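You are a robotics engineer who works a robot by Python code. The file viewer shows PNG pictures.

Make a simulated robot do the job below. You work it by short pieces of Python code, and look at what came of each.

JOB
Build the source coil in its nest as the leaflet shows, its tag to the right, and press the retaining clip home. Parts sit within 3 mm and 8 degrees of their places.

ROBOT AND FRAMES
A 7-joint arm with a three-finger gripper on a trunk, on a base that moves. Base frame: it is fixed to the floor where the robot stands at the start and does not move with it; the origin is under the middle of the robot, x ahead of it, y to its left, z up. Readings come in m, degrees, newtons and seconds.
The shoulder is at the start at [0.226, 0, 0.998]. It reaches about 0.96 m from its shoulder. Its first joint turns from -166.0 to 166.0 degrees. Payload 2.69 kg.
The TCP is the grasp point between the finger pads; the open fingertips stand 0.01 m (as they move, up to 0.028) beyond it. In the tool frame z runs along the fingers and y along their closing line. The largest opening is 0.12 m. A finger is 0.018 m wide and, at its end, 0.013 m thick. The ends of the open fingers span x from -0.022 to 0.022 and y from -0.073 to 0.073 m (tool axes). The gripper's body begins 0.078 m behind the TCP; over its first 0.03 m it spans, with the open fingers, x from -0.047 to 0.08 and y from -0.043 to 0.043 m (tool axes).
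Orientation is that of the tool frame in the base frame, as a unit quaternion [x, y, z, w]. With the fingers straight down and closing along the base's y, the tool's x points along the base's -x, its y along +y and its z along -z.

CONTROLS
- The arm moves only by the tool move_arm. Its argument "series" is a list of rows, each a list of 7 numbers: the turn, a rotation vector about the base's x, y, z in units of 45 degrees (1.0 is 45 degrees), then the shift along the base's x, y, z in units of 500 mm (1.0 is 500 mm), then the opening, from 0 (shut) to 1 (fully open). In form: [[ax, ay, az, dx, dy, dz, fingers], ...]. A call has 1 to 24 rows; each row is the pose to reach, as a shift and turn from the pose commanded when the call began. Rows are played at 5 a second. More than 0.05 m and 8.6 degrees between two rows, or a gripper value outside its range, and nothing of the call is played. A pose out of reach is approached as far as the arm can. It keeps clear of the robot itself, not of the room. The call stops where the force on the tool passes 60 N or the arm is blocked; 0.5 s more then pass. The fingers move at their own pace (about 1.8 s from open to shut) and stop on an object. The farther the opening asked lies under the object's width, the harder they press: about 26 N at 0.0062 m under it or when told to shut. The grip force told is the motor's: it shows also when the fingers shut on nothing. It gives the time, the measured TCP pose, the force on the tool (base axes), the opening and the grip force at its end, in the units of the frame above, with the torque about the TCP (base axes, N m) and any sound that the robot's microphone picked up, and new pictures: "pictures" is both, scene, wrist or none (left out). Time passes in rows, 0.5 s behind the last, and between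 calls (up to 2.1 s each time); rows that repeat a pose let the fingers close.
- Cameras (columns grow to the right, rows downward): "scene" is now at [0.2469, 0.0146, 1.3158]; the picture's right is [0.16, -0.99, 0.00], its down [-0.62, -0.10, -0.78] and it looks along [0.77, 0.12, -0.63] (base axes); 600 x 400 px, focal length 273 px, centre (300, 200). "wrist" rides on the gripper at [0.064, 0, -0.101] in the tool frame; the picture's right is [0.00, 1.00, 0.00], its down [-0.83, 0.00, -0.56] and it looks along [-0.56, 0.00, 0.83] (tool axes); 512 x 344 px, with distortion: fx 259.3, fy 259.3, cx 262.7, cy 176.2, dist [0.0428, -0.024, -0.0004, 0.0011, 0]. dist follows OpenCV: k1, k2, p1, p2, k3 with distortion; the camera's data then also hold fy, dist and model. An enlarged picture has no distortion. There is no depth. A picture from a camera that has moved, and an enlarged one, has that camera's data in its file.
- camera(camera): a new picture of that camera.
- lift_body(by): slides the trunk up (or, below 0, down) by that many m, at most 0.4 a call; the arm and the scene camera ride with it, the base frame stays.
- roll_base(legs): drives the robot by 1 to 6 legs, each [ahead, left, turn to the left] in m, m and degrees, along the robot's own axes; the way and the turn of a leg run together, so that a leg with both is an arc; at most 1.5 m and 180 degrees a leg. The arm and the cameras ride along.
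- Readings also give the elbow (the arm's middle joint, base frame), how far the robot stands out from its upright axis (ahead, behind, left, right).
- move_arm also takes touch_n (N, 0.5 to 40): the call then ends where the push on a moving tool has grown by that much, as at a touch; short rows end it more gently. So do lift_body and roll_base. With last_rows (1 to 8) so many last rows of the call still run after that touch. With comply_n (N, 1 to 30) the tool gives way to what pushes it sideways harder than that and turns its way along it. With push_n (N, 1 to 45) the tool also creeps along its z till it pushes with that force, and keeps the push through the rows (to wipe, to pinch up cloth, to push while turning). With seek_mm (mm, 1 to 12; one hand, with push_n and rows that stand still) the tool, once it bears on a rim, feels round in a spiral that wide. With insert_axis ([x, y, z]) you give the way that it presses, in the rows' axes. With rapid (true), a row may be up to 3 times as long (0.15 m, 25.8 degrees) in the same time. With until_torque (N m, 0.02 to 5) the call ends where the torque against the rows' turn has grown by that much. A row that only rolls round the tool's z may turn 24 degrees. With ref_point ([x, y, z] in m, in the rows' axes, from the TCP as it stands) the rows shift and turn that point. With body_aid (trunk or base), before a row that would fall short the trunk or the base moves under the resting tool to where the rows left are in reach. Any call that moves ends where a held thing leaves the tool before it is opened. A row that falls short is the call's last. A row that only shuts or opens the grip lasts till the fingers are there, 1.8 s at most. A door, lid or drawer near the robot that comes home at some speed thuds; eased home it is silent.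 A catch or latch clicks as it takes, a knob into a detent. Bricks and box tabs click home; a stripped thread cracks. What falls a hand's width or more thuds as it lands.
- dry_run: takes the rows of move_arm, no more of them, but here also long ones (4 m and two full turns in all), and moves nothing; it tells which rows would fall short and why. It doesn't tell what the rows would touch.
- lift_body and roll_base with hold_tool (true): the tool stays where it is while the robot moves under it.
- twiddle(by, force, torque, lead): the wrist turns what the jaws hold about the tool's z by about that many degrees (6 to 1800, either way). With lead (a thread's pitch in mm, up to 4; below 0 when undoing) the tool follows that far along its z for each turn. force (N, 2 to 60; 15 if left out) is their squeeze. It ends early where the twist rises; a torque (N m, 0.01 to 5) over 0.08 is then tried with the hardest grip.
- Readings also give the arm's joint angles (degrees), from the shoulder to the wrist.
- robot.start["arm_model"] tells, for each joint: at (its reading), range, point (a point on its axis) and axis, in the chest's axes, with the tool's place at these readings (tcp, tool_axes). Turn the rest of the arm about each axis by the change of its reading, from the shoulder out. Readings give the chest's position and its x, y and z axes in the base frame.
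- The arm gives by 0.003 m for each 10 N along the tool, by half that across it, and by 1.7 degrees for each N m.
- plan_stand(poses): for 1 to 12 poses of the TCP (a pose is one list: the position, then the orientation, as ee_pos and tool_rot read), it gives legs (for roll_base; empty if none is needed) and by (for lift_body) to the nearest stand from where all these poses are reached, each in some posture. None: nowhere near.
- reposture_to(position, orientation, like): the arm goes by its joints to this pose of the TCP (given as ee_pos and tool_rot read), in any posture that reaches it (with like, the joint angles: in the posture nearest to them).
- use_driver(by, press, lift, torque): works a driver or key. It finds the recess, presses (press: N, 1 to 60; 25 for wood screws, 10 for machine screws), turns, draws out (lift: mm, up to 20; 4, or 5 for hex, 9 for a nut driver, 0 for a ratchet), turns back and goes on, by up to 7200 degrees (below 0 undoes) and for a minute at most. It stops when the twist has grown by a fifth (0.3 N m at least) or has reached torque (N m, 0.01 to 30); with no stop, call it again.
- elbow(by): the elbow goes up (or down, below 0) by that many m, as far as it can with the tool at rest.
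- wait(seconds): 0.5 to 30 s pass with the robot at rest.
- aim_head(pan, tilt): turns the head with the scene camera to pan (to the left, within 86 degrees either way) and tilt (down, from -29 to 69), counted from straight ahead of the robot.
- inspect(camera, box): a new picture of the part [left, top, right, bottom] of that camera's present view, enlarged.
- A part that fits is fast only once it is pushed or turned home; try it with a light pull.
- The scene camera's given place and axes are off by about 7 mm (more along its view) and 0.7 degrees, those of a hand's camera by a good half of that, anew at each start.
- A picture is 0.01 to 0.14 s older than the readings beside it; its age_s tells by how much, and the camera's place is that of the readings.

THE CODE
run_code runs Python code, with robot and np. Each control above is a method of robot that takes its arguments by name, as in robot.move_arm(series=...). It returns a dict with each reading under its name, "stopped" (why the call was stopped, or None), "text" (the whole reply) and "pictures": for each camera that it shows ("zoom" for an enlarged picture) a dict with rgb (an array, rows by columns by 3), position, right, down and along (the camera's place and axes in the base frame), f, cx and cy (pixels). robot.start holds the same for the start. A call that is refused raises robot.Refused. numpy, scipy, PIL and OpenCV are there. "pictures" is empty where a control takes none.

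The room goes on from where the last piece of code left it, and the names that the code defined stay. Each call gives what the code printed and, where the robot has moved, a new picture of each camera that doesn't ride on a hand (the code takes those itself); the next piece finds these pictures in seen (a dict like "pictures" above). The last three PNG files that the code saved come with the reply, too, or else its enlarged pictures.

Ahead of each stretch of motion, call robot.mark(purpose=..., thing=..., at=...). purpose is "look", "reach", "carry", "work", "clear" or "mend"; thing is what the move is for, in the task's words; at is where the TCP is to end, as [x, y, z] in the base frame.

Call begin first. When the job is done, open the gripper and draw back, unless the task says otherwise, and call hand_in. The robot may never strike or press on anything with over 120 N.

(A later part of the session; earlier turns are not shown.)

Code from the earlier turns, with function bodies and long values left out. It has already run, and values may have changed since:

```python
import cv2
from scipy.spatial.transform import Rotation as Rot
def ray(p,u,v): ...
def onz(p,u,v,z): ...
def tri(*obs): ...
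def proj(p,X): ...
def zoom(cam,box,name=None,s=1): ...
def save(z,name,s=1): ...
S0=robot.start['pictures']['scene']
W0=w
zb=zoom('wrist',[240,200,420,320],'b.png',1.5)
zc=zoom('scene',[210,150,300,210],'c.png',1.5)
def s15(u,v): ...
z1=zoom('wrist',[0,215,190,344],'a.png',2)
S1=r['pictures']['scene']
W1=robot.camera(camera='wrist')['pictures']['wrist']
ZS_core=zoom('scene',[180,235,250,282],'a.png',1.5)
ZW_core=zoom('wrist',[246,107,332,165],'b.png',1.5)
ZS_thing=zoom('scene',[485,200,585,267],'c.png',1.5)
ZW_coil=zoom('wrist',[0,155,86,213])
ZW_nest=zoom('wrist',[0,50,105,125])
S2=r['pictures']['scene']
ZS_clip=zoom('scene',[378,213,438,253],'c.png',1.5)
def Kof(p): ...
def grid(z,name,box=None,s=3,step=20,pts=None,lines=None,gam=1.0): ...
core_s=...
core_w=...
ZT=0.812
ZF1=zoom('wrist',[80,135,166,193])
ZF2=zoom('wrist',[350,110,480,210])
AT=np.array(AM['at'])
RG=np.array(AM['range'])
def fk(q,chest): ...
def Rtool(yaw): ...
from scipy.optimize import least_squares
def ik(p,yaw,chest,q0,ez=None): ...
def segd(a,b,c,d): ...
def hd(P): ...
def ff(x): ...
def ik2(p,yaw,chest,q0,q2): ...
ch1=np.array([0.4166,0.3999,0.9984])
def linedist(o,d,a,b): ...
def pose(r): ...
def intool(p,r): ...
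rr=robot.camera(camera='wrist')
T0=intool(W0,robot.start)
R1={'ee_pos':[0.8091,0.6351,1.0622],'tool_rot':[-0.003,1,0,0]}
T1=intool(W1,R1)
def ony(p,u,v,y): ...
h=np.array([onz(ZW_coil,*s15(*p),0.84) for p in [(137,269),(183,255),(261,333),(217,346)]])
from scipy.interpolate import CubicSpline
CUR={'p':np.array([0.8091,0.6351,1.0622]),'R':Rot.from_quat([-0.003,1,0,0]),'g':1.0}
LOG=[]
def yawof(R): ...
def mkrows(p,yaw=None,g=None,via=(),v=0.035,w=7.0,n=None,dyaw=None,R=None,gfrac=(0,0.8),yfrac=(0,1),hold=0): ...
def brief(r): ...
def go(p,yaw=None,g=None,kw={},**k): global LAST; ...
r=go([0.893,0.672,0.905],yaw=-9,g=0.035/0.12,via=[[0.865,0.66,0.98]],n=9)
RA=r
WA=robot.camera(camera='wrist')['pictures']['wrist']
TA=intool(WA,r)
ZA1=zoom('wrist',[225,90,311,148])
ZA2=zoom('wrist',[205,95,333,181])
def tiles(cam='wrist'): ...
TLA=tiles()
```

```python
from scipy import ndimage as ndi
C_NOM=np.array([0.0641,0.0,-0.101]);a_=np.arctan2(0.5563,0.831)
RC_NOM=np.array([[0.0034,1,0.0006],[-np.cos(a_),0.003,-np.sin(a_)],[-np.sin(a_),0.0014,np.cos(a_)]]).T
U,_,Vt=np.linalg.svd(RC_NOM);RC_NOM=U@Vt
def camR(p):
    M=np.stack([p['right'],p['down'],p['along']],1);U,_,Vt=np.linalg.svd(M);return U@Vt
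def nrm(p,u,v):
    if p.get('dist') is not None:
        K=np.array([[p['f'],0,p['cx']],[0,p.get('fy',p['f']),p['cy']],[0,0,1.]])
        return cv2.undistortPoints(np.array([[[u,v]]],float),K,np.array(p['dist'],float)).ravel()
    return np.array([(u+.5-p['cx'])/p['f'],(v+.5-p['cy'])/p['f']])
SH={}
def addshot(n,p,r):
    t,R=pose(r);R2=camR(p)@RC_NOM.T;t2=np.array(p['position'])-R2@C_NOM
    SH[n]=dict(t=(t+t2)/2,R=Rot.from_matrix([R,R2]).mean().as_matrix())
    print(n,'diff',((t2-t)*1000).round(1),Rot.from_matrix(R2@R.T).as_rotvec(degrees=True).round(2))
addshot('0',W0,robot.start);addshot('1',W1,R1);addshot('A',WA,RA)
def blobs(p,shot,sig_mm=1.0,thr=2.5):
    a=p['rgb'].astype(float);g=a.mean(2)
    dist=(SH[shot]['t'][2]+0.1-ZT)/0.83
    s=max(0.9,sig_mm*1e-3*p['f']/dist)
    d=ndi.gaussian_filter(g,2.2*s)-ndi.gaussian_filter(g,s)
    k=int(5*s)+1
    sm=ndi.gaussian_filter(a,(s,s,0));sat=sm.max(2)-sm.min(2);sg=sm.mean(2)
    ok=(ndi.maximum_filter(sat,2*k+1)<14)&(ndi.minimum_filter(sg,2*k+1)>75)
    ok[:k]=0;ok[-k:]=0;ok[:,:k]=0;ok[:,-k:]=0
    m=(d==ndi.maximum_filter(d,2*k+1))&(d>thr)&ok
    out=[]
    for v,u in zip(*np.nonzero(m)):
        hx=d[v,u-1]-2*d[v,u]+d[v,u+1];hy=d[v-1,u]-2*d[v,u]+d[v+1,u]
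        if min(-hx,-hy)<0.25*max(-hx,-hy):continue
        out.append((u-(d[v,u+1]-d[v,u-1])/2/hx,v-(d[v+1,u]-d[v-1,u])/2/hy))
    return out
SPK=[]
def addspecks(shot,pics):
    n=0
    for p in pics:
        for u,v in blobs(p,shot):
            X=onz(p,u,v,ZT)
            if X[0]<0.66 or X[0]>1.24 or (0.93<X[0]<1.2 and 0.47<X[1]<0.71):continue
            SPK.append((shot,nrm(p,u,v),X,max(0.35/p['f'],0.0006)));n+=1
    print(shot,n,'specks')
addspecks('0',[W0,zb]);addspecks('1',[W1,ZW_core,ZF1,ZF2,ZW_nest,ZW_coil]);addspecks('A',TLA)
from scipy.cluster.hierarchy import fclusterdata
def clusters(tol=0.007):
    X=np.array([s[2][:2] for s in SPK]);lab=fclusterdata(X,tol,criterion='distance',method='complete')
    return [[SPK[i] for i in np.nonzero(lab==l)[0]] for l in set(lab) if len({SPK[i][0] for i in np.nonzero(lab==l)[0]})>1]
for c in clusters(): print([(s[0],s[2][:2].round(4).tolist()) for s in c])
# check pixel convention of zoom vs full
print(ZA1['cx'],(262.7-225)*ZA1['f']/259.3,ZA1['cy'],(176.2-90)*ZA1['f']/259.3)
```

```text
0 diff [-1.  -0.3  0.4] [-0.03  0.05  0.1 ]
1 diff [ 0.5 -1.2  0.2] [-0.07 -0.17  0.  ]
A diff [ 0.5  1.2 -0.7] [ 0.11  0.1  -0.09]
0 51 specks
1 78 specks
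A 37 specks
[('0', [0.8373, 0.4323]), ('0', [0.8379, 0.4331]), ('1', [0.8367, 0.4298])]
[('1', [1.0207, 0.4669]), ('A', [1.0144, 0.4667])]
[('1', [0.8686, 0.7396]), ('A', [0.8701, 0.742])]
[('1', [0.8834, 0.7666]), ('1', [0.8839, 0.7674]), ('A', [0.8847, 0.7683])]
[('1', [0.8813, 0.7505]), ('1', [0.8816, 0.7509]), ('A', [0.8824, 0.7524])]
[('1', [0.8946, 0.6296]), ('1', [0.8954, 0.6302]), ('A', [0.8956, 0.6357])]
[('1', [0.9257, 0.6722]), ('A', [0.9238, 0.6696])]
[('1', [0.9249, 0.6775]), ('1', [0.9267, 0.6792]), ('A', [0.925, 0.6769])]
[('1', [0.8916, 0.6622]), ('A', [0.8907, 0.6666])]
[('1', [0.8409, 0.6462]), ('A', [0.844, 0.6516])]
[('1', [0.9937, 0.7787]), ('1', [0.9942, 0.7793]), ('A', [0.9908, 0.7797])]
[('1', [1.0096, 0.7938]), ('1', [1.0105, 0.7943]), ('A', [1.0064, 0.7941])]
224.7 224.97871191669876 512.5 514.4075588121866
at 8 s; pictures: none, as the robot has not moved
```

```python
ZT=0.80
SPK=[]
addspecks('0',[W0,zb]);addspecks('1',[W1,ZW_core,ZF1,ZF2,ZW_nest,ZW_coil]);addspecks('A',TLA)
# parameters by name: value, prior sigma (None = free)
PAR={}
def par(n,v,s=None):
    if n not in PAR:
        v=np.atleast_1d(np.array(v,float));PAR[n]=dict(v=v.copy(),v0=v.copy(),s=np.ones(len(v))*(1e3 if s is None else np.array(s,float)))
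par('cam_t',[0,0,0],0.003);par('cam_r',[0,0,0],np.radians(0.4));par('zt',ZT,0.02)
def Rz(a): a=np.radians(a);return np.array([[np.cos(a),-np.sin(a),0],[np.sin(a),np.cos(a),0],[0,0,1]])
def rv(v): return cv2.Rodrigues(np.asarray(v,float))[0]
def toolpose(V,s): return SH[s]['t']+V['t'+s],rv(V['r'+s])@SH[s]['R']
def campose(V,s):
    c=C_NOM+V['cam_t'];Rc=rv(V['cam_r'])@RC_NOM
    if s is None: return c,Rc
    t,R=toolpose(V,s);return t+R@c,R@Rc
OBS=[] # (shot, xy, fn(V)->X, sigma, tag)
def ob(shot,p,u,v,fn,spx=1.0,tag=''): OBS.append((shot,nrm(p,u,v),fn,spx/p['f'],tag))
def val(): return {k:P_['v'] for k,P_ in PAR.items()}
EXTRA=[]
def solve(show=(),specks=True,verbose=True):
    for s in SH: par('t'+s,[0,0,0],0.0006);par('r'+s,[0,0,0],np.radians(0.12))
    names=list(PAR);idx=np.cumsum([0]+[len(PAR[n]['v']) for n in names])
    x0=np.concatenate([PAR[n]['v'] for n in names]);v0=np.concatenate([PAR[n]['v0'] for n in names]);sg=np.concatenate([PAR[n]['s'] for n in names])
    CL=clusters(0.005) if specks else []
    def res(x,det=False):
        V={n:x[idx[i]:idx[i+1]] for i,n in enumerate(names)}
        CP={s:campose(V,s) for s in list(SH)+[None]};out=[];D=[]
        for s,xy,fn,sig,tag in OBS:
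            c,R=CP[s];X=R.T@(fn(V)-c);e=(X[:2]/X[2]-xy)/sig;out.append(e);D.append((s,tag,e))
        for cl in CL:
            Ps=[];Ws=[]
            for s,xy,_,sig in cl:
                c,R=CP[s];d=R@np.r_[xy,1];l=(V['zt'][0]-c[2])/d[2];Ps.append((c+d*l)[:2]);Ws.append(1/np.hypot(sig*l*1.3,0.0002))
            Ps=np.array(Ps);Ws=np.array(Ws)[:,None];m=(Ps*Ws**2).sum(0)/(Ws**2).sum();e=((Ps-m)*Ws).ravel()
            e=e/np.sqrt(1+np.mean(e**2)/2);out.append(e)
        for fn in EXTRA: out.append(np.atleast_1d(fn(V)))
        out.append((x-v0)/sg)
        return D if det else np.concatenate(out)
    so=least_squares(res,x0,x_scale='jac',max_nfev=30)
    cov=np.linalg.pinv(so.jac.T@so.jac,rcond=1e-16);sd=np.sqrt(np.abs(np.diag(cov)))
    for i,n in enumerate(names):
        PAR[n]['v']=so.x[idx[i]:idx[i+1]].copy()
        if n in show: print(n,PAR[n]['v'].round(5),'+-',sd[idx[i]:idx[i+1]].round(5))
    if verbose: print('cost',round(so.cost,1),'clusters',len(CL),'bad',[(s,t,e.round(1).tolist()) for s,t,e in res(so.x,True) if np.abs(e).max()>2.2])
    V=val()
    for i,(s,xy,_,sig) in enumerate(SPK):
        c,R=campose(V,s);d=R@np.r_[xy,1];SPK[i]=(s,xy,c+d*(V['zt'][0]-c[2])/d[2],sig)
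    return V
# fingers (tool frame): pad half gap = opening/2 + fd
par('fd',0.0003,0.0005);par('tip120',0.0102,0.0006);par('tip35',0.027,0.003);par('fx',[0.0087,0.0218,0.0042],0.0003)
def fing(p,g,tip,pts):
    for (u,v),(k,sx,sy) in pts:
        ob(None,p,u,v,lambda V,k=k,sx=sx,sy=sy:np.array([sx*V['fx'][k],sy*(g/2+V['fd'][0]),V[tip][0]]),2.0,'f%s'%tip)
fing(ZF1,0.1199,'tip120',[((350,78),(0,1,-1)),((402,266),(0,-1,-1))])
fing(ZF2,0.1199,'tip120',[((198,42),(1,1,1)),((162,163),(2,1,1)),((148,209),(2,-1,1)),((119,305),(1,-1,1))])
fing(ZA2,0.035,'tip35',[((105,151),(0,1,-1)),((113.5,269),(0,-1,-1)),((372.5,57),(1,1,1)),((363,187),(2,1,1)),((359,235),(2,-1,1)),((351,342),(1,-1,1))])
par('core',[0.9,0.672,-9]);par('cd',[0.008,0.0125,0.0042,0.0035,0.04],0.003) # half x, half foot y, half stem y, foot h, height
def corept(sx,ky,sy,kz,key='core'):
    def f(V):
        d=V['cd'];z=[0,d[3],d[4]][kz]
        return np.r_[V[key][:2],V['zt']]+Rz(V[key][2])@np.array([sx*d[0],sy*d[ky],z])
    return f
for (u,v),a in [((157,61),(-1,1,-1,0)),((349.5,62.5),(-1,1,1,0)),((156.3,72),(-1,1,-1,1)),((350.5,72.5),(-1,1,1,1)),((158,190),(1,1,-1,1)),((345,191),(1,1,1,1)),((220.7,71),(-1,2,-1,1)),((286.5,71.5),(-1,2,1,1)),((220.5,175),(-1,2,-1,2)),((299,175.5),(-1,2,1,2)),((220.7,305.5),(1,2,-1,2)),((294.3,306),(1,2,1,2))]:
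    ob('A',ZA1,u,v,corept(*a),1.5 if a[3]<2 else 3,'core')
for k,a in {'t_nl':(-1,2,1,2),'t_nr':(-1,2,-1,2),'t_fr':(1,2,-1,2),'t_fl':(1,2,1,2),'f_nl':(-1,1,1,1),'f_nr':(-1,1,-1,1),'f_fr':(1,1,-1,1),'b_nr':(-1,1,-1,0),'b_nl':(-1,1,1,0)}.items():
    ob('1',ZW_core,*s15(*core_w[k]),corept(*a),1.5,'core'+k)
for i in range(2): V=solve(show=('cam_t','cam_r','zt','core','cd','fd','tip120','tip35','fx','tA','rA') if i else ())
t,R=toolpose(V,'A');print(t,R.T@(np.r_[V['core'][:2],V['zt']]-t),yawof(Rot.from_matrix(R)))
```

```text
0 49 specks
1 78 specks
A 44 specks
cost 21.3 clusters 20 bad []
cam_t [ 0.00295 -0.00099 -0.00058] +- [0.00034 0.0003  0.0007 ]
cam_r [-0.0033   0.00398  0.0043 ] +- [0.00179 0.00218 0.00143]
zt [0.79811] +- [0.00104]
fd [-0.] +- [0.00016]
tip120 [0.01019] +- [0.00058]
tip35 [0.02788] +- [0.00067]
fx [0.00908 0.02196 0.00389] +- [0.00011 0.00015 0.00014]
core [ 0.90083  0.67456 -9.3348 ] +- [0.00073 0.00053 0.28575]
cd [0.00825 0.013   0.0044  0.00438 0.04126] +- [8.0e-05 8.0e-05 9.0e-05 4.4e-04 5.0e-04]
tA [-1.7e-04 -2.0e-04 -1.0e-05] +- [0.0005  0.0005  0.00046]
rA [-0.00024  0.00023 -0.00116] +- [0.00143 0.00159 0.0015 ]
cost 35.2 clusters 25 bad []
[0.89409688 0.67212127 0.90512499] [-0.0064056   0.00339843  0.10700898] -8.942451063732724
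at 8 s; pictures: none, as the robot has not moved
```

```python
d=np.r_[V['core'][:2],0.847]-t
p=CUR['p']+d
robot.mark(purpose='reach',thing='core',at=p.round(4).tolist())
r=go(p,yaw=-9.39,g=0.022/0.12,via=[CUR['p']+[d[0]*0.9,d[1]*0.9,-0.03]],n=6)
def grip(g,n=1,**kw):
    global LAST
    r=robot.move_arm(series=[[0,0,0,0,0,0,float(g)]]*n,**kw);CUR['g']=g;LAST=r;LOG.append(r);brief(r);return r
RB=grip(0.0)
ZB=zoom('wrist',[220,100,306,158]);grid(ZB,'a.png',s=3)
```

```text
t 9.2 stop None pos [0.9015, 0.6746, 0.8475] yaw -9.63 tilt [0. 0.] F [0.3, -0.7, -0.8] M [0.02, 0.03, 0.01] grip 0.0216 0.0
  q [19.9, 100.6, -85.0, 108.2, -78.4, 91.3, -81.3] elbow [0.8627, 0.3139, 1.0676] chest [0.417, 0.4003, 0.9984]
  >> joints allow a turn about the tool's z of: [260.0, -90.0]
t 9.9 stop None pos [0.9015, 0.6746, 0.8474] yaw -9.63 tilt [0. 0.] F [0.0, -0.1, -0.2] M [0.01, 0.03, 0.01] grip 0.0089 26.2
  q [19.9, 100.6, -85.0, 108.2, -78.4, 91.3, -81.3] elbow [0.8627, 0.3139, 1.0676] chest [0.417, 0.4004, 0.9984]
  >> mean force: [-0.35, -0.27, -0.16]
  >> joints allow a turn about the tool's z of: [260.0, -90.0]
at 10 s; pictures: scene, a.png
```

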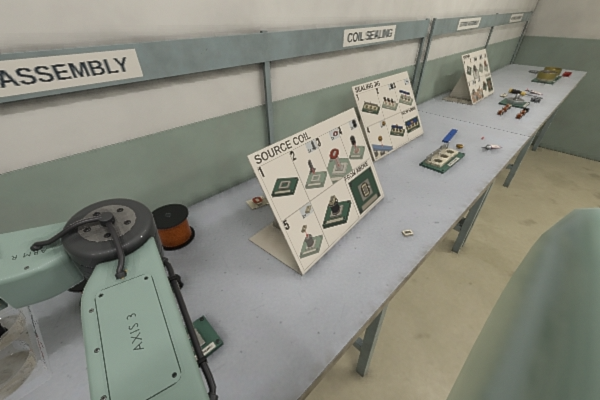

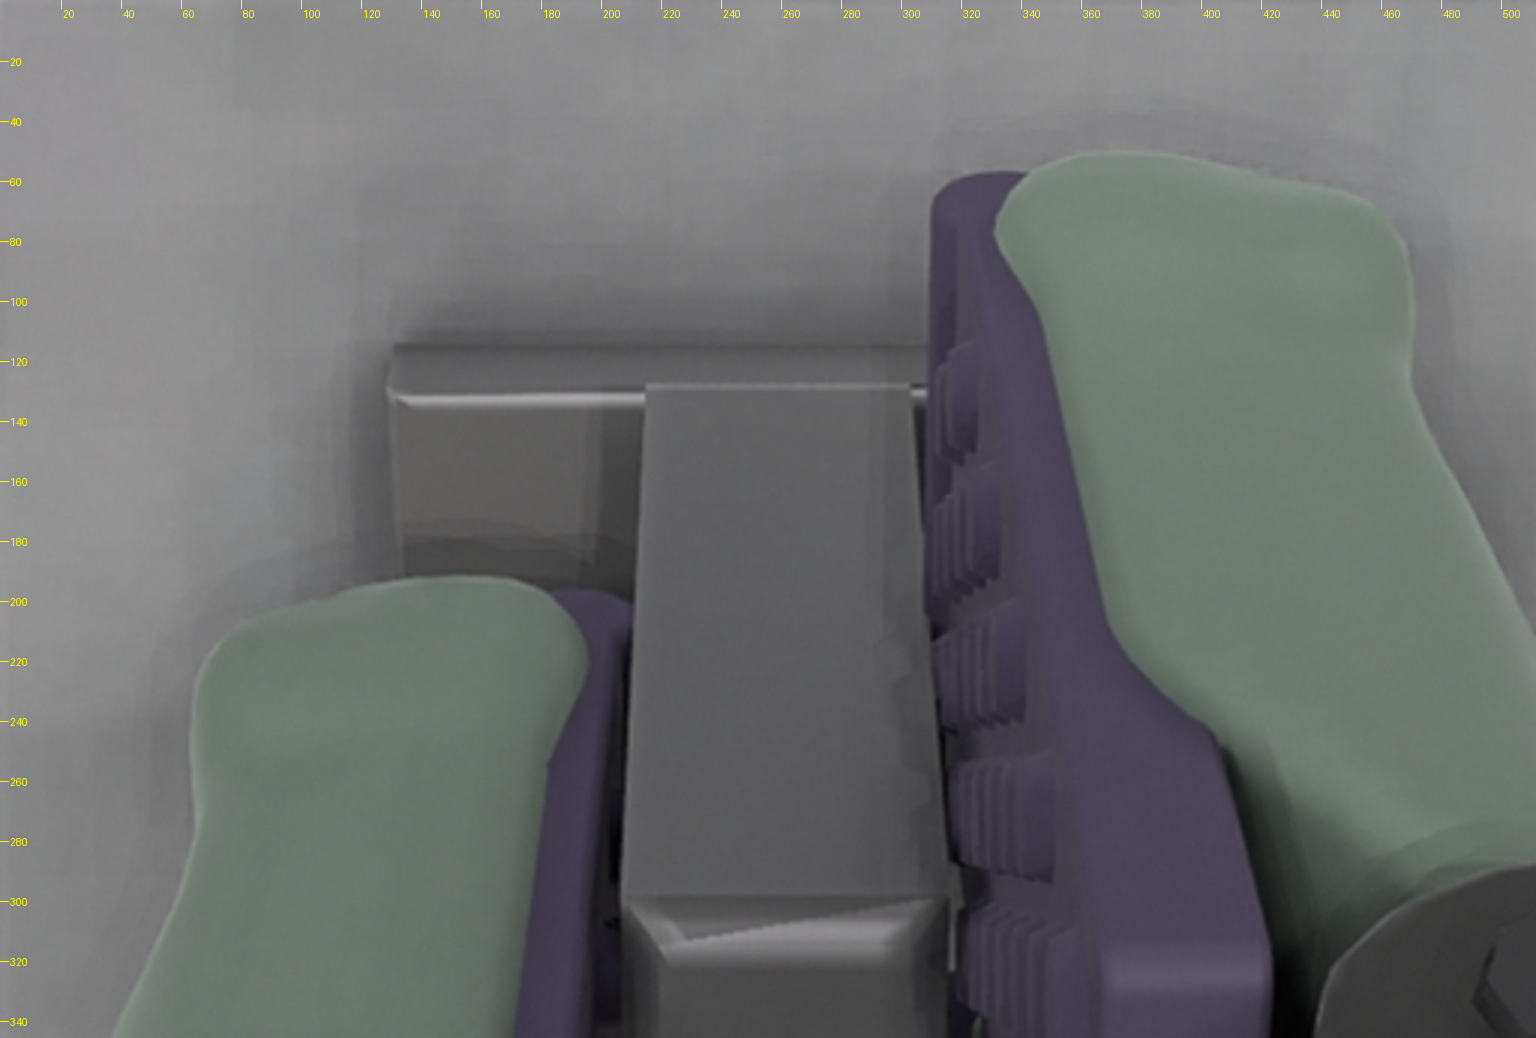

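```python
WB=robot.camera(camera='wrist')['pictures']['wrist'];addshot('B',WB,RB)
ZT=0.798
TLB=tiles();addspecks('B',TLB)
par('sc_t',[0,0,0],[0.004,0.004,0.007]);par('sc_r',[0,0,0],np.radians(0.5))
for n,p in (('S0',S0),('S1',S1),('S2',S2)): SH[n]=dict(t=np.array(p['position']),R=camR(p))
def campose(V,s):
    if s is not None and s[0]=='S':
        t,R=toolpose(V,s);return t+R@V['sc_t'],R@rv(V['sc_r'])
    c=C_NOM+V['cam_t'];Rc=rv(V['cam_r'])@RC_NOM
    if s is None: return c,Rc
    t,R=toolpose(V,s);return t+R@c,R@Rc
for k,a in {'t_nl':(-1,2,1,2),'t_nr':(-1,2,-1,2),'t_fr':(1,2,-1,2),'t_fl':(1,2,1,2),'f_nl':(-1,1,1,1),'f_nr':(-1,1,-1,1),'f_fr':(1,1,-1,1),'b_nr':(-1,1,-1,0),'b_nl':(-1,1,1,0)}.items():
    ob('S1',ZS_core,*s15(*core_s[k]),corept(*a),2,'core'+k)
def free(n,X0,obs,z=None):
    par(n,X0,0.05)
    for s,p,u,v,sp in obs: ob(s,p,u,v,lambda V,n=n:V[n],sp,n)
    if z is not None: EXTRA.append(lambda V,n=n,z=z:(V[n][2]-V['zt'][0]-z)/0.001)
def s2(u,v): return ((u+.5)/2-.5,(v+.5)/2-.5)
free('b1',[0.8,0.25,0.81],[('0',zb,*s15(146,131),1.5),('S0',zc,*s15(371,541),2)])
free('b2',[0.86,0.25,0.81],[('0',zb,*s15(140,226),1.5),('S0',zc,*s15(437,409),2)])
free('b3',[0.86,0.33,0.81],[('0',zb,*s15(315,228),1.5),('S0',zc,*s15(178,382),2),('1',W1,*s2(92,225),0.7)])
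free('b4',[0.8,0.33,0.81],[('0',zb,*s15(332,132),1.5),('1',W1,*s2(51,129),0.7)])
free('bob',[0.99,0.26,0.83],[('0',zb,*s15(137,406),1.5),('S0',zc,*s15(534,154),2),('1',ZW_coil,*s15(199,301),2)])
free('LBL',[0.82,0.03,0.8],[('0',z1,*s2(838,64),3),('S0',S0,327,213,0.7),('S1',S1,543,348,0.8),('S2',S2,302.3,274.5,0.7)],0.001)
free('Lst',[1.0,0.04,0.8],[('0',z1,*s2(973,384),2),('S1',ZS_thing,*s15(55,548),2),('S2',S2,250,239.5,0.7)],0.002)
free('rest',[1.11,-0.04,0.8],[('0',z1,*s2(822,514),2),('S1',ZS_thing,170.5,203,1.5)],0.002)
free('LTL',[0.96,0.04,1.07],[('S1',S1,577,178,0.7),('S2',S2,247.2,155.5,0.6)])
V=solve(show=('cam_t','cam_r','zt','sc_t','sc_r','b1','b2','b3','b4','bob','LBL','Lst','rest','LTL','cd'))
def bp(s,p,u,v,z):
    c,R=campose(V,s);d=R@np.r_[nrm(p,u,v),1];return c+d*(z-c[2])/d[2]
def pj(s,p,X):
    c,R=campose(V,s);Y=(np.atleast_2d(X)-c)@R
    if p.get('dist') is not None: return cv2.projectPoints(Y,np.zeros(3),np.zeros(3),Kof(p),np.array(p['dist'],float))[0].reshape(-1,2)
    return Y[:,:2]/Y[:,2:]*p['f']+[p['cx']-.5,p['cy']-.5]
ZT=V['zt'][0]
BL=V['LBL'];BR=bp('S2',S2,384.5,196.8,ZT)
e=(BR-BL)/np.linalg.norm(BR-BL);n=np.cross([0,0,1],e)
def ff(x):
    u=n*np.sin(x[1])+np.array([0,0,1])*np.cos(x[1])
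    return np.r_[pj('S2',S2,BL+x[0]*u)[0]-[247.2,155.5],pj('S2',S2,BR+x[0]*u)[0]-[354.5,107.3],pj('S1',S1,BL+x[0]*u)[0]-[577,178]]
s=least_squares(ff,[0.28,0.4]);print(s.x,s.fun.round(1))
u=n*np.sin(s.x[1])+np.array([0,0,1])*np.cos(s.x[1]);LT0=BL+s.x[0]*u;LT1=BR+s.x[0]*u;print(BL,BR,LT0,LT1)
print('washer',bp('S1',ZS_thing,253.3,165,ZT+0.0115),'clip',bp('S2',ZS_clip,*s15(446,290),ZT+0.007))
```

```text
B diff [-0.5 -1.3 -0.3] [-0.03  0.    0.14]
B 21 specks
cam_t [ 0.00299 -0.00105 -0.00065] +- [0.00032 0.00028 0.00069]
cam_r [-0.00367  0.0037   0.00413] +- [0.00159 0.00192 0.00136]
zt [0.79849] +- [0.00091]
cd [0.00825 0.01299 0.00439 0.00422 0.04092] +- [7.0e-05 8.0e-05 9.0e-05 3.8e-04 4.0e-04]
sc_t [0.00088 0.00361 0.00513] +- [0.00274 0.00255 0.00176]
sc_r [-0.00607  0.00185  0.00614] +- [0.00377 0.00357 0.00279]
b1 [0.80887 0.25359 0.81065] +- [0.0042  0.00132 0.00407]
b2 [0.87047 0.2522  0.81103] +- [0.00496 0.00139 0.00422]
b3 [0.87308 0.33466 0.81006] +- [0.00109 0.00096 0.00129]
b4 [0.81116 0.33594 0.80891] +- [0.00098 0.001   0.00134]
bob [0.99368 0.25294 0.82445] +- [0.0012  0.00112 0.00126]
LBL [0.81121 0.02638 0.79992] +- [0.00173 0.00159 0.00129]
Lst [1.0001  0.04484 0.80034] +- [0.00221 0.00164 0.00133]
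rest [ 1.10122 -0.04344  0.80046] +- [0.00284 0.00209 0.00133]
LTL [0.94357 0.053   1.07095] +- [0.01029 0.00809 0.00586]
cost 49.6 clusters 28 bad []
[0.30158143 0.52099188] [ 1.5 -0.3 -0.4  1.3 -0.2 -0.9]
[0.81121342 0.0263843  0.79992438] [ 0.84462032 -0.39448983  0.79849069] [0.96085124 0.03826181 1.06149377] [ 0.99425815 -0.38261232  1.06006007]
washer [ 1.1201626  -0.07941951  0.80999069] clip [ 0.70561977 -0.27781336  0.80549069]
at 10 s; pictures: 062_zoom.png, 063_zoom.png, 064_zoom.png
```

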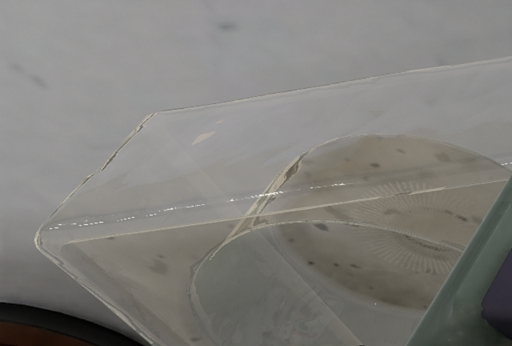

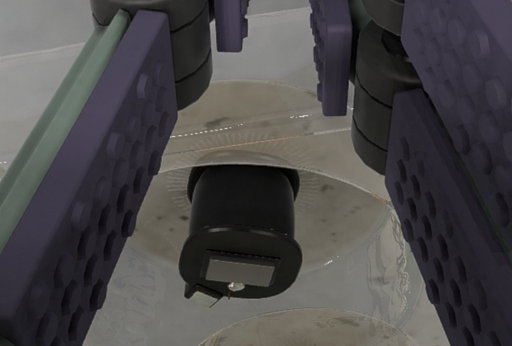

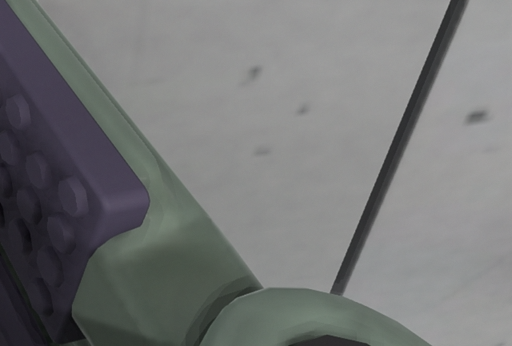

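```python
def jac(q,ch):
    P,t,R=fk(q,ch);J=np.zeros((6,7))
    for i in range(7):
        dq=q.copy();dq[i]+=1e-3;_,t2,R2=fk(dq,ch)
        J[:3,i]=(t2-t)/np.radians(1e-3);J[3:,i]=Rot.from_matrix(R2@R.T).as_rotvec()/np.radians(1e-3)
    return J,P,t,R
def follow(q,ch,p,Rt,n=12):
    q=np.array(q,float);_,t0,R0=fk(q,ch);dr=(Rt*Rot.from_matrix(R0).inv()).as_rotvec();out=[]
    for k in range(1,n+1):
        pk=t0+(p-t0)*k/n;Rk=(Rot.from_rotvec(dr*k/n)).as_matrix()@R0
        for it in range(4):
            J,P,t,R=jac(q,ch);e=np.r_[pk-t,Rot.from_matrix(Rk@R.T).as_rotvec()]
            dq=np.degrees(np.linalg.pinv(J)@e);lim=((q+dq>RG[:,1])|(q+dq<RG[:,0]))
            if lim.any():
                fix=np.where(lim,np.clip(q+dq,RG[:,0],RG[:,1])-q,0);J2=J.copy();J2[:,lim]=0
                dq=fix+np.degrees(np.linalg.pinv(J2)@(e-J@np.radians(fix)))
            q=np.clip(q+dq,RG[:,0],RG[:,1])
        out.append(q.copy())
    return out
q=follow(AT,ch1,np.array([0.894,0.6717,0.9055]),Rtool(-9))[-1];print(q.round(1),RA['joint angles'])
q=follow(q,ch1,np.array([0.9015,0.6746,0.8475]),Rtool(-9.5))[-1];print(q.round(1),RB['joint angles'])
def ik3(p,Rt,chest,q0,q2):
    Rt=Rt.as_matrix()
    def f(q):
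        P,t,R=fk(q,chest)
        return [*(t-p)*1000,*Rot.from_matrix(R@Rt.T).as_rotvec()*300,(q[1]-q2)*0.1]
    s=least_squares(f,np.clip(q0,RG[:,0]+.1,RG[:,1]-.1),bounds=(RG[:,0],RG[:,1]))
    P,t,R=fk(s.x,chest)
    return s.x,P,np.linalg.norm(t-p)
def clr(P): return round(segd(P[4],P[5],LT0,LT1),3),round(segd(P[3],P[4],LT0,LT1),3)
for bx,by in [(0.32,0.1),(0.32,0.05),(0.32,0),(0.32,-0.1),(0.37,0.1)]:
    ch=np.array([bx+0.126,by,0.998+0.036]);print(bx,by)
    for tilt in (0,8):
      for q2 in (123,116):
        Rt=Rtool(-13)*Rot.from_euler('y',tilt,degrees=True)
        q,P,e=ik3(np.array([1.12,-0.079,0.833]),Rt,ch,np.array([45,120,-120,80,-45,65,-140.]),q2)
        print('  washer',tilt,q.round(0),P[5].round(3),round(e,4),clr(P))
    for nm,p,yaw,qq in [('nest',[0.841,0.294,0.85],0,AT),('nest90',[0.841,0.294,0.86],90,AT-[0,0,0,0,0,0,80]),('bob',[0.994,0.253,0.835],-72,AT+[0,0,0,0,0,0,60]),('clip',[0.706,-0.278,0.828],-122,np.array([110,120,-90,135,-70,70,-50.]))]:
      for q2 in (120,100):
        q,P,e=ik3(np.array(p),Rtool(yaw),ch,qq,q2);print('  ',nm,q.round(0),P[3].round(2),round(e,4),clr(P))
```

```text
[ 19.9 105.  -79.7 106.7 -72.6  95.2 -82.1] [20.2, 104.5, -79.4, 106.8, -73.0, 95.6, -81.9]
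[ 19.5 101.  -85.4 108.  -78.1  90.9 -81.5] [19.9, 100.6, -85.0, 108.2, -78.4, 91.3, -81.3]
0.32 0.1
  washer 0 [  45.  123. -133.   78.  -43.   63. -159.] [ 1.12  -0.079  1.068] 0.0 (np.float64(0.075), np.float64(0.137))
  washer 0 [  51.  116. -120.   78.  -56.   70. -152.] [ 1.12  -0.079  1.068] 0.0 (np.float64(0.06), np.float64(0.121))
  washer 8 [  35.  123. -147.   69.  -29.   71. -168.] [ 1.152 -0.086  1.066] 0.0 (np.float64(0.087), np.float64(0.123))
  washer 8 [  43.  116. -128.   69.  -46.   77. -160.] [ 1.152 -0.086  1.066] 0.0 (np.float64(0.069), np.float64(0.104))
   nest [ 34. 120. -94. 132. -69.  67. -87.] [ 0.83 -0.04  1.21] 0.0 (np.float64(0.162), np.float64(0.162))
   nest [ 34. 100. -85. 132. -79.  87. -81.] [ 0.86 -0.07  1.1 ] 0.0 (np.float64(0.093), np.float64(0.093))
   nest90 [  34.  103.  -85.  132.  -77.   86. -172.] [ 0.86 -0.07  1.12] 0.0001 (np.float64(0.102), np.float64(0.102))
   nest90 [  34.  100.  -84.  132.  -78.   88. -172.] [ 0.86 -0.07  1.1 ] 0.0 (np.float64(0.095), np.float64(0.095))
   bob [  32.  120. -108.  109.  -65.   66.  -41.] [ 0.83 -0.04  1.2 ] 0.0 (np.float64(0.109), np.float64(0.123))
   bob [ 36. 100. -92. 109. -81.  85. -35.] [ 0.85 -0.08  1.1 ] 0.0 (np.float64(0.042), np.float64(0.05))
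   clip [ 126.  120. -103.  122.  -69.   64.  -70.] [ 0.39 -0.18  1.21] 0.0 (np.float64(0.279), np.float64(0.503))
   clip [128. 100. -91. 122. -82.  84. -65.] [ 0.35 -0.2   1.1 ] 0.0 (np.float64(0.279), np.float64(0.519))
0.32 0.05
  washer 0 [  43.  123. -130.   82.  -46.   63. -151.] [ 1.12  -0.079  1.068] 0.0 (np.float64(0.076), np.float64(0.135))
  washer 0 [  48.  116. -117.   82.  -58.   69. -146.] [ 1.12  -0.079  1.068] 0.0 (np.float64(0.061), np.float64(0.117))
  washer 8 [  34.  123. -141.   73.  -33.   70. -160.] [ 1.152 -0.086  1.066] 0.0 (np.float64(0.088), np.float64(0.124))
  washer 8 [  42.  116. -125.   73.  -48.   76. -153.] [ 1.152 -0.086  1.066] 0.0 (np.float64(0.07), np.float64(0.102))
   nest [ 24. 120. -97. 127. -68.  68. -83.] [ 0.85 -0.05  1.21] 0.0 (np.float64(0.153), np.float64(0.153))
   nest [ 25. 100. -86. 127. -80.  87. -78.] [ 0.88 -0.07  1.1 ] 0.0 (np.float64(0.08), np.float64(0.079))
   nest90 [  25.  115.  -92.  126.  -70.   73. -172.] [ 0.86 -0.06  1.19] 0.0 (np.float64(0.137), np.float64(0.137))
   nest90 [  25.  100.  -85.  126.  -79.   88. -168.] [ 0.88 -0.07  1.1 ] 0.0 (np.float64(0.082), np.float64(0.081))
   bob [  24.  120. -110.  105.  -64.   66.  -38.] [ 0.85 -0.05  1.2 ] 0.0 (np.float64(0.105), np.float64(0.118))
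   bob [ 28. 100. -92. 105. -81.  85. -32.] [ 0.87 -0.09  1.1 ] 0.0 (np.float64(0.033), np.float64(0.04))
   clip [128. 120. -99. 130. -71.  64. -62.] [ 0.38 -0.22  1.21] 0.0 (np.float64(0.279), np.float64(0.509))
   clip [130. 100. -90. 130. -82.  84. -58.] [ 0.35 -0.25  1.1 ] 0.0 (np.float64(0.279), np.float64(0.523))
0.32 0
  washer 0 [  40.  123. -128.   84.  -48.   63. -145.] [ 1.12  -0.079  1.068] 0.0 (np.float64(0.078), np.float64(0.133))
  washer 0 [  45.  116. -116.   84.  -60.   69. -139.] [ 1.12  -0.079  1.068] 0.0 (np.float64(0.063), np.float64(0.112))
  washer 8 [  32.  123. -138.   75.  -36.   70. -154.] [ 1.152 -0.086  1.066] 0.0 (np.float64(0.089), np.float64(0.123))
  washer 8 [  39.  116. -122.   75.  -50.   76. -147.] [ 1.152 -0.086  1.066] 0.0 (np.float64(0.072), np.float64(0.1))
   nest [  15.  120. -100.  120.  -67.   68.  -81.] [ 0.86 -0.05  1.21] 0.0 (np.float64(0.148), np.float64(0.148))
   nest [ 16. 100. -88. 120. -80.  87. -76.] [ 0.9  -0.06  1.1 ] 0.0 (np.float64(0.072), np.float64(0.07))
   nest90 [  15.  120.  -98.  120.  -67.   69. -172.] [ 0.86 -0.05  1.21] 0.0 (np.float64(0.151), np.float64(0.151))
   nest90 [  16.  100.  -86.  120.  -79.   88. -166.] [ 0.9  -0.06  1.1 ] 0.0 (np.float64(0.075), np.float64(0.073))
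   bob [  16.  120. -112.  100.  -62.   66.  -36.] [ 0.86 -0.06  1.2 ] 0.0 (np.float64(0.102), np.float64(0.115))
   bob [ 21. 100. -93. 100. -81.  85. -29.] [ 0.89 -0.09  1.09] 0.0 (np.float64(0.028), np.float64(0.033))
   clip [129. 120. -96. 138. -73.  64. -54.] [ 0.38 -0.27  1.21] 0.0 (np.float64(0.279), np.float64(0.511))
   clip [130. 100. -88. 138. -82.  84. -50.] [ 0.35 -0.29  1.1 ] 0.0 (np.float64(0.279), np.float64(0.523))
0.32 -0.1
  washer 0 [  31.  123. -126.   86.  -49.   63. -134.] [ 1.12  -0.079  1.068] 0.0 (np.float64(0.082), np.float64(0.127))
  washer 0 [  36.  116. -115.   86.  -60.   69. -129.] [ 1.12  -0.079  1.068] 0.0 (np.float64(0.068), np.float64(0.102))
  washer 8 [  25.  123. -136.   77.  -36.   69. -144.] [ 1.152 -0.086  1.066] 0.0 (np.float64(0.093), np.float64(0.12))
  washer 8 [  31.  116. -121.   77.  -50.   75. -137.] [ 1.152 -0.086  1.066] 0.0 (np.float64(0.076), np.float64(0.095))
   nest [  -4.  120. -107.  105.  -63.   68.  -81.] [ 0.86 -0.05  1.21] 0.0 (np.float64(0.147), np.float64(0.147))
   nest [ -0. 100. -90. 105. -80.  87. -75.] [ 0.9  -0.06  1.1 ] 0.0 (np.float64(0.07), np.float64(0.067))
   nest90 [  -3.  120. -105.  105.  -63.   70. -172.] [ 0.86 -0.05  1.21] 0.0 (np.float64(0.15), np.float64(0.15))
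   nest90 [  -0.  100.  -89.  105.  -80.   89. -165.] [ 0.9  -0.06  1.1 ] 0.0 (np.float64(0.072), np.float64(0.069))
   bob [  -2.  120. -120.   87.  -55.   66.  -35.] [ 0.87 -0.06  1.2 ] 0.0 (np.float64(0.101), np.float64(0.114))
   bob [  5. 100. -95.  87. -80.  85. -27.] [ 0.9  -0.1   1.09] 0.0 (np.float64(0.027), np.float64(0.03))
   clip [123. 120. -92. 147. -71.  65. -39.] [ 0.41 -0.38  1.21] 0.0194 (np.float64(0.26), np.float64(0.486))
   clip [122. 100. -86. 147. -78.  85. -34.] [ 0.39 -0.42  1.1 ] 0.0194 (np.float64(0.26), np.float64(0.49))
0.37 0.1
  washer 0 [  56.  123. -122.   91.  -53.   63. -151.] [ 1.12  -0.079  1.068] 0.0 (np.float64(0.076), np.float64(0.136))
  washer 0 [  60.  116. -112.   91.  -63.   69. -147.] [ 1.12  -0.079  1.068] 0.0 (np.float64(0.061), np.float64(0.117))
  washer 8 [  49.  123. -130.   83.  -43.   70. -158.] [ 1.152 -0.086  1.066] 0.0 (np.float64(0.088), np.float64(0.124))
  washer 8 [  54.  116. -118.   83.  -55.   76. -152.] [ 1.152 -0.086  1.066] 0.0 (np.float64(0.07), np.float64(0.102))
   nest [ 33. 120. -91. 139. -70.  67. -78.] [ 0.88 -0.04  1.21] 0.0 (np.float64(0.144), np.float64(0.144))
   nest [ 32. 100. -84. 139. -79.  87. -73.] [ 0.91 -0.06  1.1 ] 0.0 (np.float64(0.066), np.float64(0.062))
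   nest90 [  34.  120.  -89.  139.  -68.   69. -169.] [ 0.87 -0.05  1.21] 0.0 (np.float64(0.149), np.float64(0.149))
   nest90 [  32.  100.  -82.  139.  -77.   88. -163.] [ 0.91 -0.06  1.1 ] 0.0 (np.float64(0.069), np.float64(0.065))
   bob [  36.  120. -103.  119.  -68.   66.  -34.] [ 0.87 -0.06  1.21] 0.0 (np.float64(0.101), np.float64(0.114))
   bob [ 39. 100. -90. 119. -81.  85. -28.] [ 0.89 -0.09  1.1 ] 0.0 (np.float64(0.028), np.float64(0.033))
   clip [ 134.  120. -102.  125.  -70.   64.  -75.] [ 0.4  -0.15  1.21] 0.0 (np.float64(0.279), np.float64(0.496))
   clip [137. 100. -90. 125. -82.  84. -70.] [ 0.36 -0.17  1.1 ] 0.0 (np.float64(0.279), np.float64(0.513))
at 10 s; pictures: none, as the robot has not moved
```

```python
def sync(r):
    global LAST
    LAST=r;LOG.append(r);brief(r);return r
robot.mark(purpose='carry',thing='core',at=[0.84,0.294,0.89])
r=sync(robot.lift_body(by=0.036));CUR['p']=CUR['p']+[0,0,0.036]
r=go([0.808,0.694,0.897],yaw=-1.2,n=6)
r=sync(robot.elbow(by=0.135))
```

```text
t 11.0 stop None pos [0.9013, 0.6746, 0.8827] yaw -9.63 tilt [0. 0.] F [-0.2, -0.2, -0.7] M [-0.01, -0.01, -0.03] grip 0.0089 25.8
  q [20.0, 101.0, -85.1, 108.1, -78.0, 91.1, -81.4] elbow [0.8572, 0.3147, 1.1017] chest [0.4171, 0.3995, 1.0309]
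t 12.9 stop stopped in row 6: the held thing left the tool; the commanded pose is now the measured one pos [0.8083, 0.6928, 0.8973] yaw -1.03 tilt [0.   0.11] F [0.7, -0.1, -0.1] M [-0.01, 0.0, -0.02] grip 0.0002 21.3
  q [16.7, 102.9, -81.6, 119.2, -74.7, 90.8, -75.1] elbow [0.8609, 0.3372, 1.1166] chest [0.4169, 0.3994, 1.031]
  >> joints allow a turn about the tool's z of: [250.0, -100.0]
  >> stopped in row 6: the held thing left the tool; the commanded pose is now the measured one
t 14.1 stop None pos [0.8084, 0.693, 0.8975] yaw -1.03 tilt [0.12 0.11] F [-0.2, 0.4, 0.4] M [0.03, 0.0, -0.01] grip 0.0002 21.6
  q [17.6, 123.7, -93.7, 119.1, -61.2, 71.5, -82.9] elbow [0.8131, 0.3443, 1.2298] chest [0.4168, 0.3995, 1.0313]
  >> out of reach, approached as far as the arm can: row 1
at 14 s; pictures: scene
```

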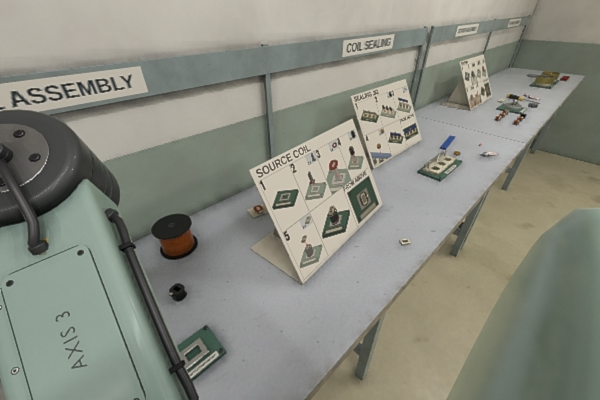

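```python
RC=LAST
WC=robot.camera(camera='wrist')['pictures']['wrist'];save(WC,'a.png',2)
print(LOG[-2]['text'])
```

```text
time_s: 12.9
ee_pos: [0.8083, 0.6928, 0.8973]
tool_rot: [0.009, 1.0, 0.001, 0.0]
contact_force: [0.7, -0.1, -0.1]
moment: [-0.01, 0.0, -0.02]
grip_width: 0.0002
grip_force: 21.3
joint angles: [16.7, 102.9, -81.6, 119.2, -74.7, 90.8, -75.1]
elbow: [0.8609, 0.3372, 1.1166]
joints allow a turn about the tool's z of: [250.0, -100.0]
trunk travel left (down, up): [-0.609, 0.004]
robot x, y, heading: [0.2862, 0.4018, 0.6]
stands out: [0.637, 0.306, 0.335, 0.306]
chest position: [0.4169, 0.3994, 1.031]
chest axes: [[1.0, 0.0052, 0.0], [-0.0052, 1.0, 0.0], [0.0, 0.0, 1.0]]
head pan, tilt: [-45.1, 35.0]
stopped in row 6: the held thing left the tool; the commanded pose is now the measured one
at 14 s; pictures: a.png
```

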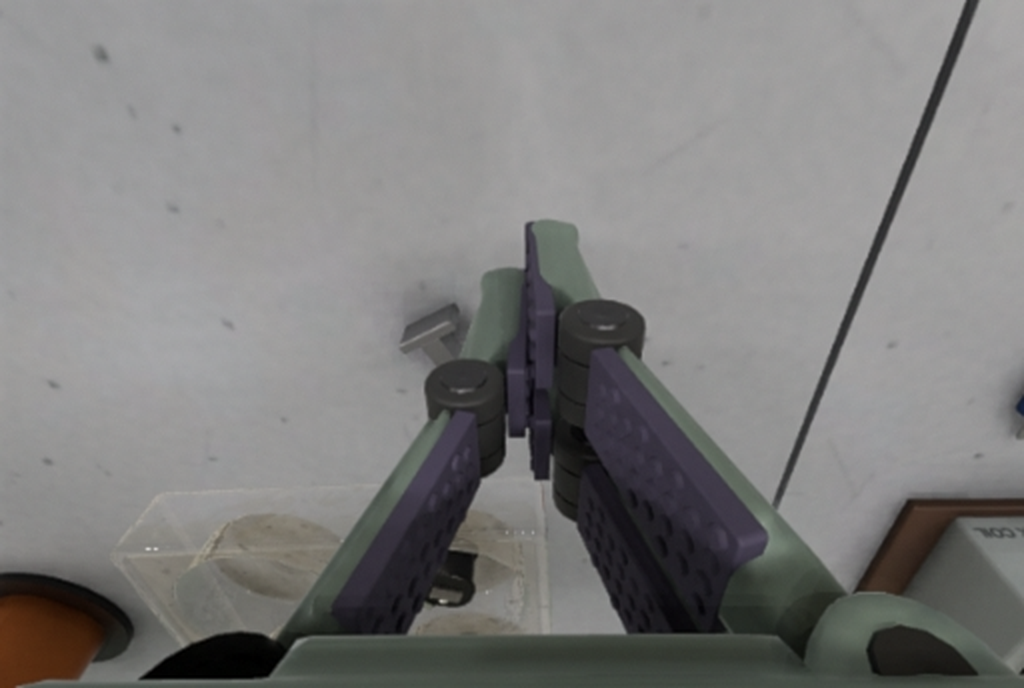

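```python
CUR['p']=np.array([0.8083,0.6928,0.8973]);CUR['R']=Rot.from_quat([0.009,1,0.001,0])
addshot('C',WC,RC);TLC=tiles();addspecks('C',TLC)
ZC1=zoom('wrist',[175,135,261,193]);grid(ZC1,'a.png',s=2)
robot.mark(purpose='mend',thing='core',at=[0.808,0.693,0.897])
r=robot.aim_head(pan=25,tilt=48);S3=r['pictures']['scene']
SH['S3']=dict(t=np.array(S3['position']),R=camR(S3))
uv=proj(S3,[0.87,0.665,0.805])[0];print(uv)
ZS3=zoom('scene',[uv[0]-50,uv[1]-33,uv[0]+50,uv[1]+34]);grid(ZS3,'b.png',s=2)
```

```text
C diff [0.3 0.3 0.8] [-0.01  0.05 -0.01]
C 35 specks
[276.07650733 219.90500118]
at 16 s; pictures: scene, a.png, b.png
```

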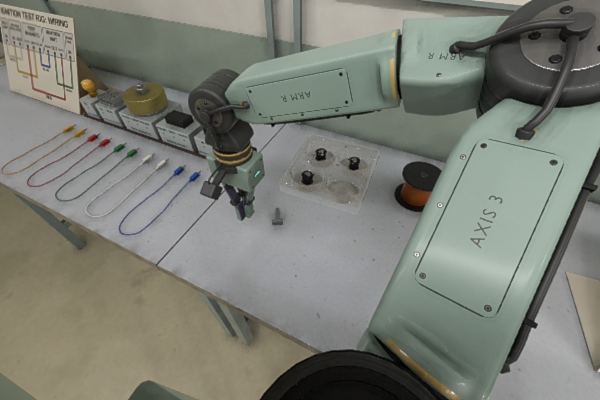

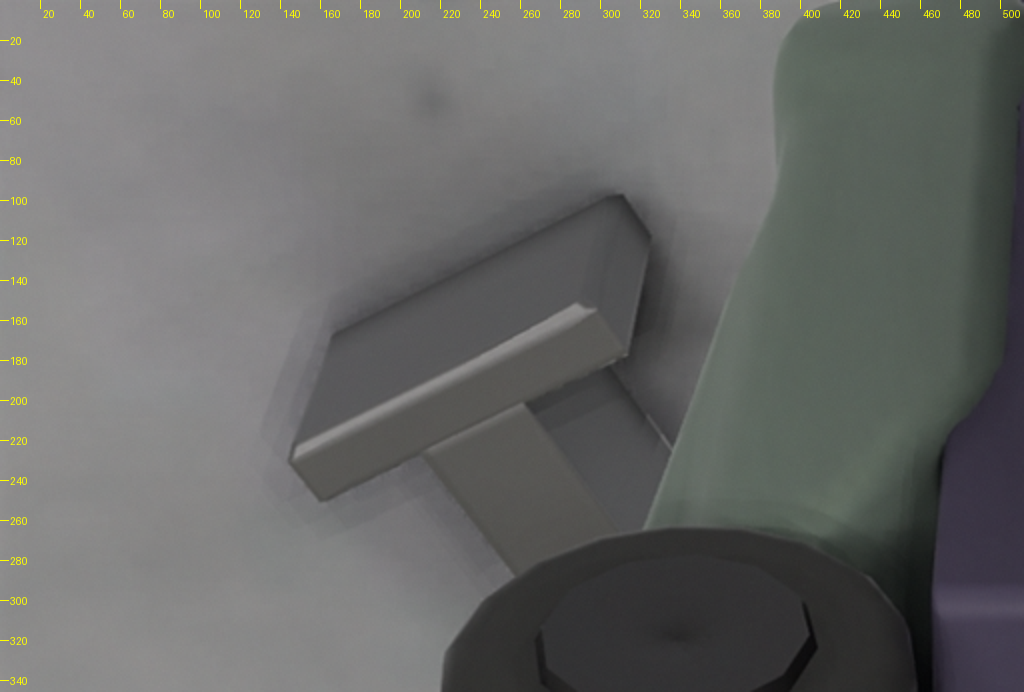

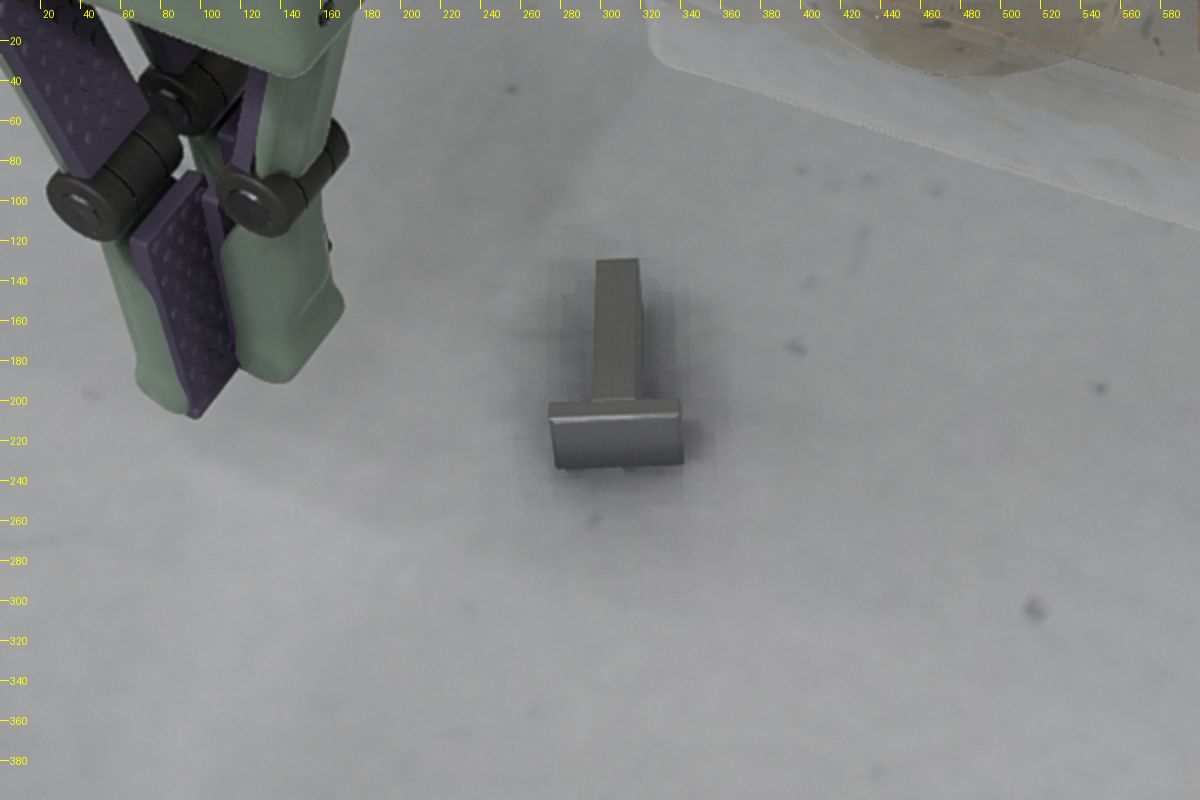

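```python
par('lie',[0.86,0.655,30])
def liept(ks,kw,sw,kz):
    def f(V):
        d=V['cd'];s=[0,d[3],d[4]][ks]
        return np.r_[V['lie'][:2],V['zt']]+Rz(V['lie'][2])@np.array([s,sw*d[kw],kz*2*d[0]])
    return f
for (u,v),a in [((166,166),(0,1,-1,0)),((310,95),(0,1,1,0)),((144,230),(0,1,-1,1)),((294,151),(0,1,1,1)),((161,251),(1,1,-1,1)),((314,178),(1,1,1,1)),((326,118),(1,1,1,0))]:
    ob('C',ZC1,u,v,liept(*a),2,'lie')
for (u,v),a in [((278,234),(0,1,1,0)),((342,231.5),(0,1,-1,0)),((274.5,209),(0,1,1,1)),((340.5,206.5),(0,1,-1,1)),((298,130),(2,2,1,1)),((319,129),(2,2,-1,1))]:
    ob('S3',ZS3,u,v,liept(*a),1.5,'lie')
V=solve(show=('cam_t','cam_r','zt','sc_t','sc_r','lie','cd','tC'))
def bpt(p,u,v,ax,val_):
    c,R=campose(V,None);d=R@np.r_[nrm(p,u,v),1];return c+d*(val_-c[ax])/d[ax]
print('tip at 8.9',bpt(ZB,310,59,0,0.022),'tip at 35',bpt(ZA2,372.5,57,0,0.022))
def Rlean(head,tilt):  # camera side toward 'head', fingers swung toward 'head' by tilt
    return Rot.from_euler('z',head,degrees=True)*Rot.from_euler('y',-tilt,degrees=True)*Rtool(180)
print(Rlean(0,20).as_matrix().round(2))
h=V['lie'][2];sdir=np.array([np.cos(np.radians(h)),np.sin(np.radians(h)),0])
tipc=np.r_[V['lie'][:2],V['zt']]+sdir*0.028+[0,0,0.0085]
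Rp=Rlean(h,-20);pp=tipc-Rp.as_matrix()[:,2]*0.028;print(tipc,pp)
ch=np.array(LAST['chest position']);q=np.array(LAST['joint angles'])
qs=follow(q,ch,pp+[0.005,0.003,0.04],Rlean(h,-20)*Rot.from_euler('z',-75,degrees=True))
qs=follow(qs[-1],ch,pp+[0.005,0.003,0.04],Rp);qp=follow(qs[-1],ch,pp,Rp)[-1];print('pick',qp.round(0),fk(qp,ch)[0][[3,5]].round(3))
for hd2 in (60,75,90,110):
    Rs=Rlean(hd2,70);ps=np.array([0.82,0.694,0.7985+0.028])-Rs.as_matrix()[:,2]*0.02
    qs=follow(qp,ch,ps+[0,0,0.04],Rs,n=16);q2=follow(qs[-1],ch,ps,Rs)[-1]
    print(hd2,[x.round(0).tolist() for x in qs[3::4]],q2.round(0),fk(q2,ch)[0][[3,5]].round(3))
```

```text
cam_t [ 0.00303 -0.001   -0.00061] +- [0.00031 0.00026 0.00068]
cam_r [-0.00338  0.00336  0.00424] +- [0.00149 0.00175 0.00134]
zt [0.79867] +- [0.00087]
cd [0.00826 0.01295 0.00439 0.0044  0.04091] +- [7.0e-05 7.0e-05 9.0e-05 2.0e-04 3.1e-04]
sc_t [0.00113 0.00435 0.00467] +- [0.00259 0.00245 0.00166]
sc_r [-0.00543  0.00158  0.00636] +- [0.00365 0.00353 0.0027 ]
lie [ 0.85395  0.64943 27.58722] +- [5.0000e-04 3.8000e-04 4.2263e-01]
tC [ 1.8e-04 -8.0e-05 -5.9e-04] +- [0.00037 0.00038 0.00037]
cost 69.9 clusters 37 bad []
tip at 8.9 [0.022      0.00413164 0.02702956] tip at 35 [0.022      0.01747551 0.02802017]
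[[ 0.94 -0.    0.34]
 [-0.   -1.    0.  ]
 [ 0.34 -0.   -0.94]]
[0.87876443 0.66240143 0.80717134] [0.8872522  0.66683632 0.83348273]
pick [   6.  121. -119.   95.  -43.   77.   41.] [[0.835 0.398 1.203]
 [0.958 0.704 1.055]]
60 [[21.0, 124.0, -105.0, 117.0, -62.0, 58.0, 49.0], [33.0, 124.0, -98.0, 136.0, -92.0, 42.0, 67.0], [-121.0, -66.0, 36.0, 147.0, 164.0, 53.0, 71.0], [-126.0, -66.0, 52.0, 147.0, 164.0, 46.0, 68.0]] [-123.  -66.   50.  147.  164.   43.   67.] [[0.715 0.147 0.864]
 [0.686 0.508 0.848]]
75 [[22.0, 124.0, -106.0, 116.0, -59.0, 57.0, 43.0], [36.0, 124.0, -100.0, 134.0, -83.0, 36.0, 50.0], [48.0, 112.0, -100.0, 146.0, -128.0, 27.0, 66.0], [-133.0, -66.0, 52.0, 147.0, 164.0, 39.0, 66.0]] [-123.  -66.   45.  147.  164.   32.   60.] [[0.713 0.147 0.862]
 [0.669 0.505 0.832]]
90 [[22.0, 124.0, -107.0, 115.0, -55.0, 56.0, 36.0], [37.0, 122.0, -101.0, 130.0, -70.0, 34.0, 29.0], [48.0, 115.0, -103.0, 139.0, -88.0, 14.0, 19.0], [60.0, 84.0, -103.0, 139.0, -74.0, 19.0, -32.0]] [  61.   80. -109.  137.  -76.   19.  -37.] [[0.719 0.109 0.956]
 [0.82  0.454 0.914]]
110 [[22.0, 123.0, -108.0, 113.0, -50.0, 56.0, 26.0], [38.0, 115.0, -100.0, 125.0, -58.0, 41.0, 7.0], [49.0, 95.0, -96.0, 128.0, -60.0, 38.0, -22.0], [54.0, 71.0, -93.0, 124.0, -54.0, 49.0, -58.0]] [ 55.  68. -97. 122. -56.  49. -62.] [[0.735 0.148 0.89 ]
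 [0.902 0.468 0.914]]
at 16 s; pictures: none, as the robot has not moved
```

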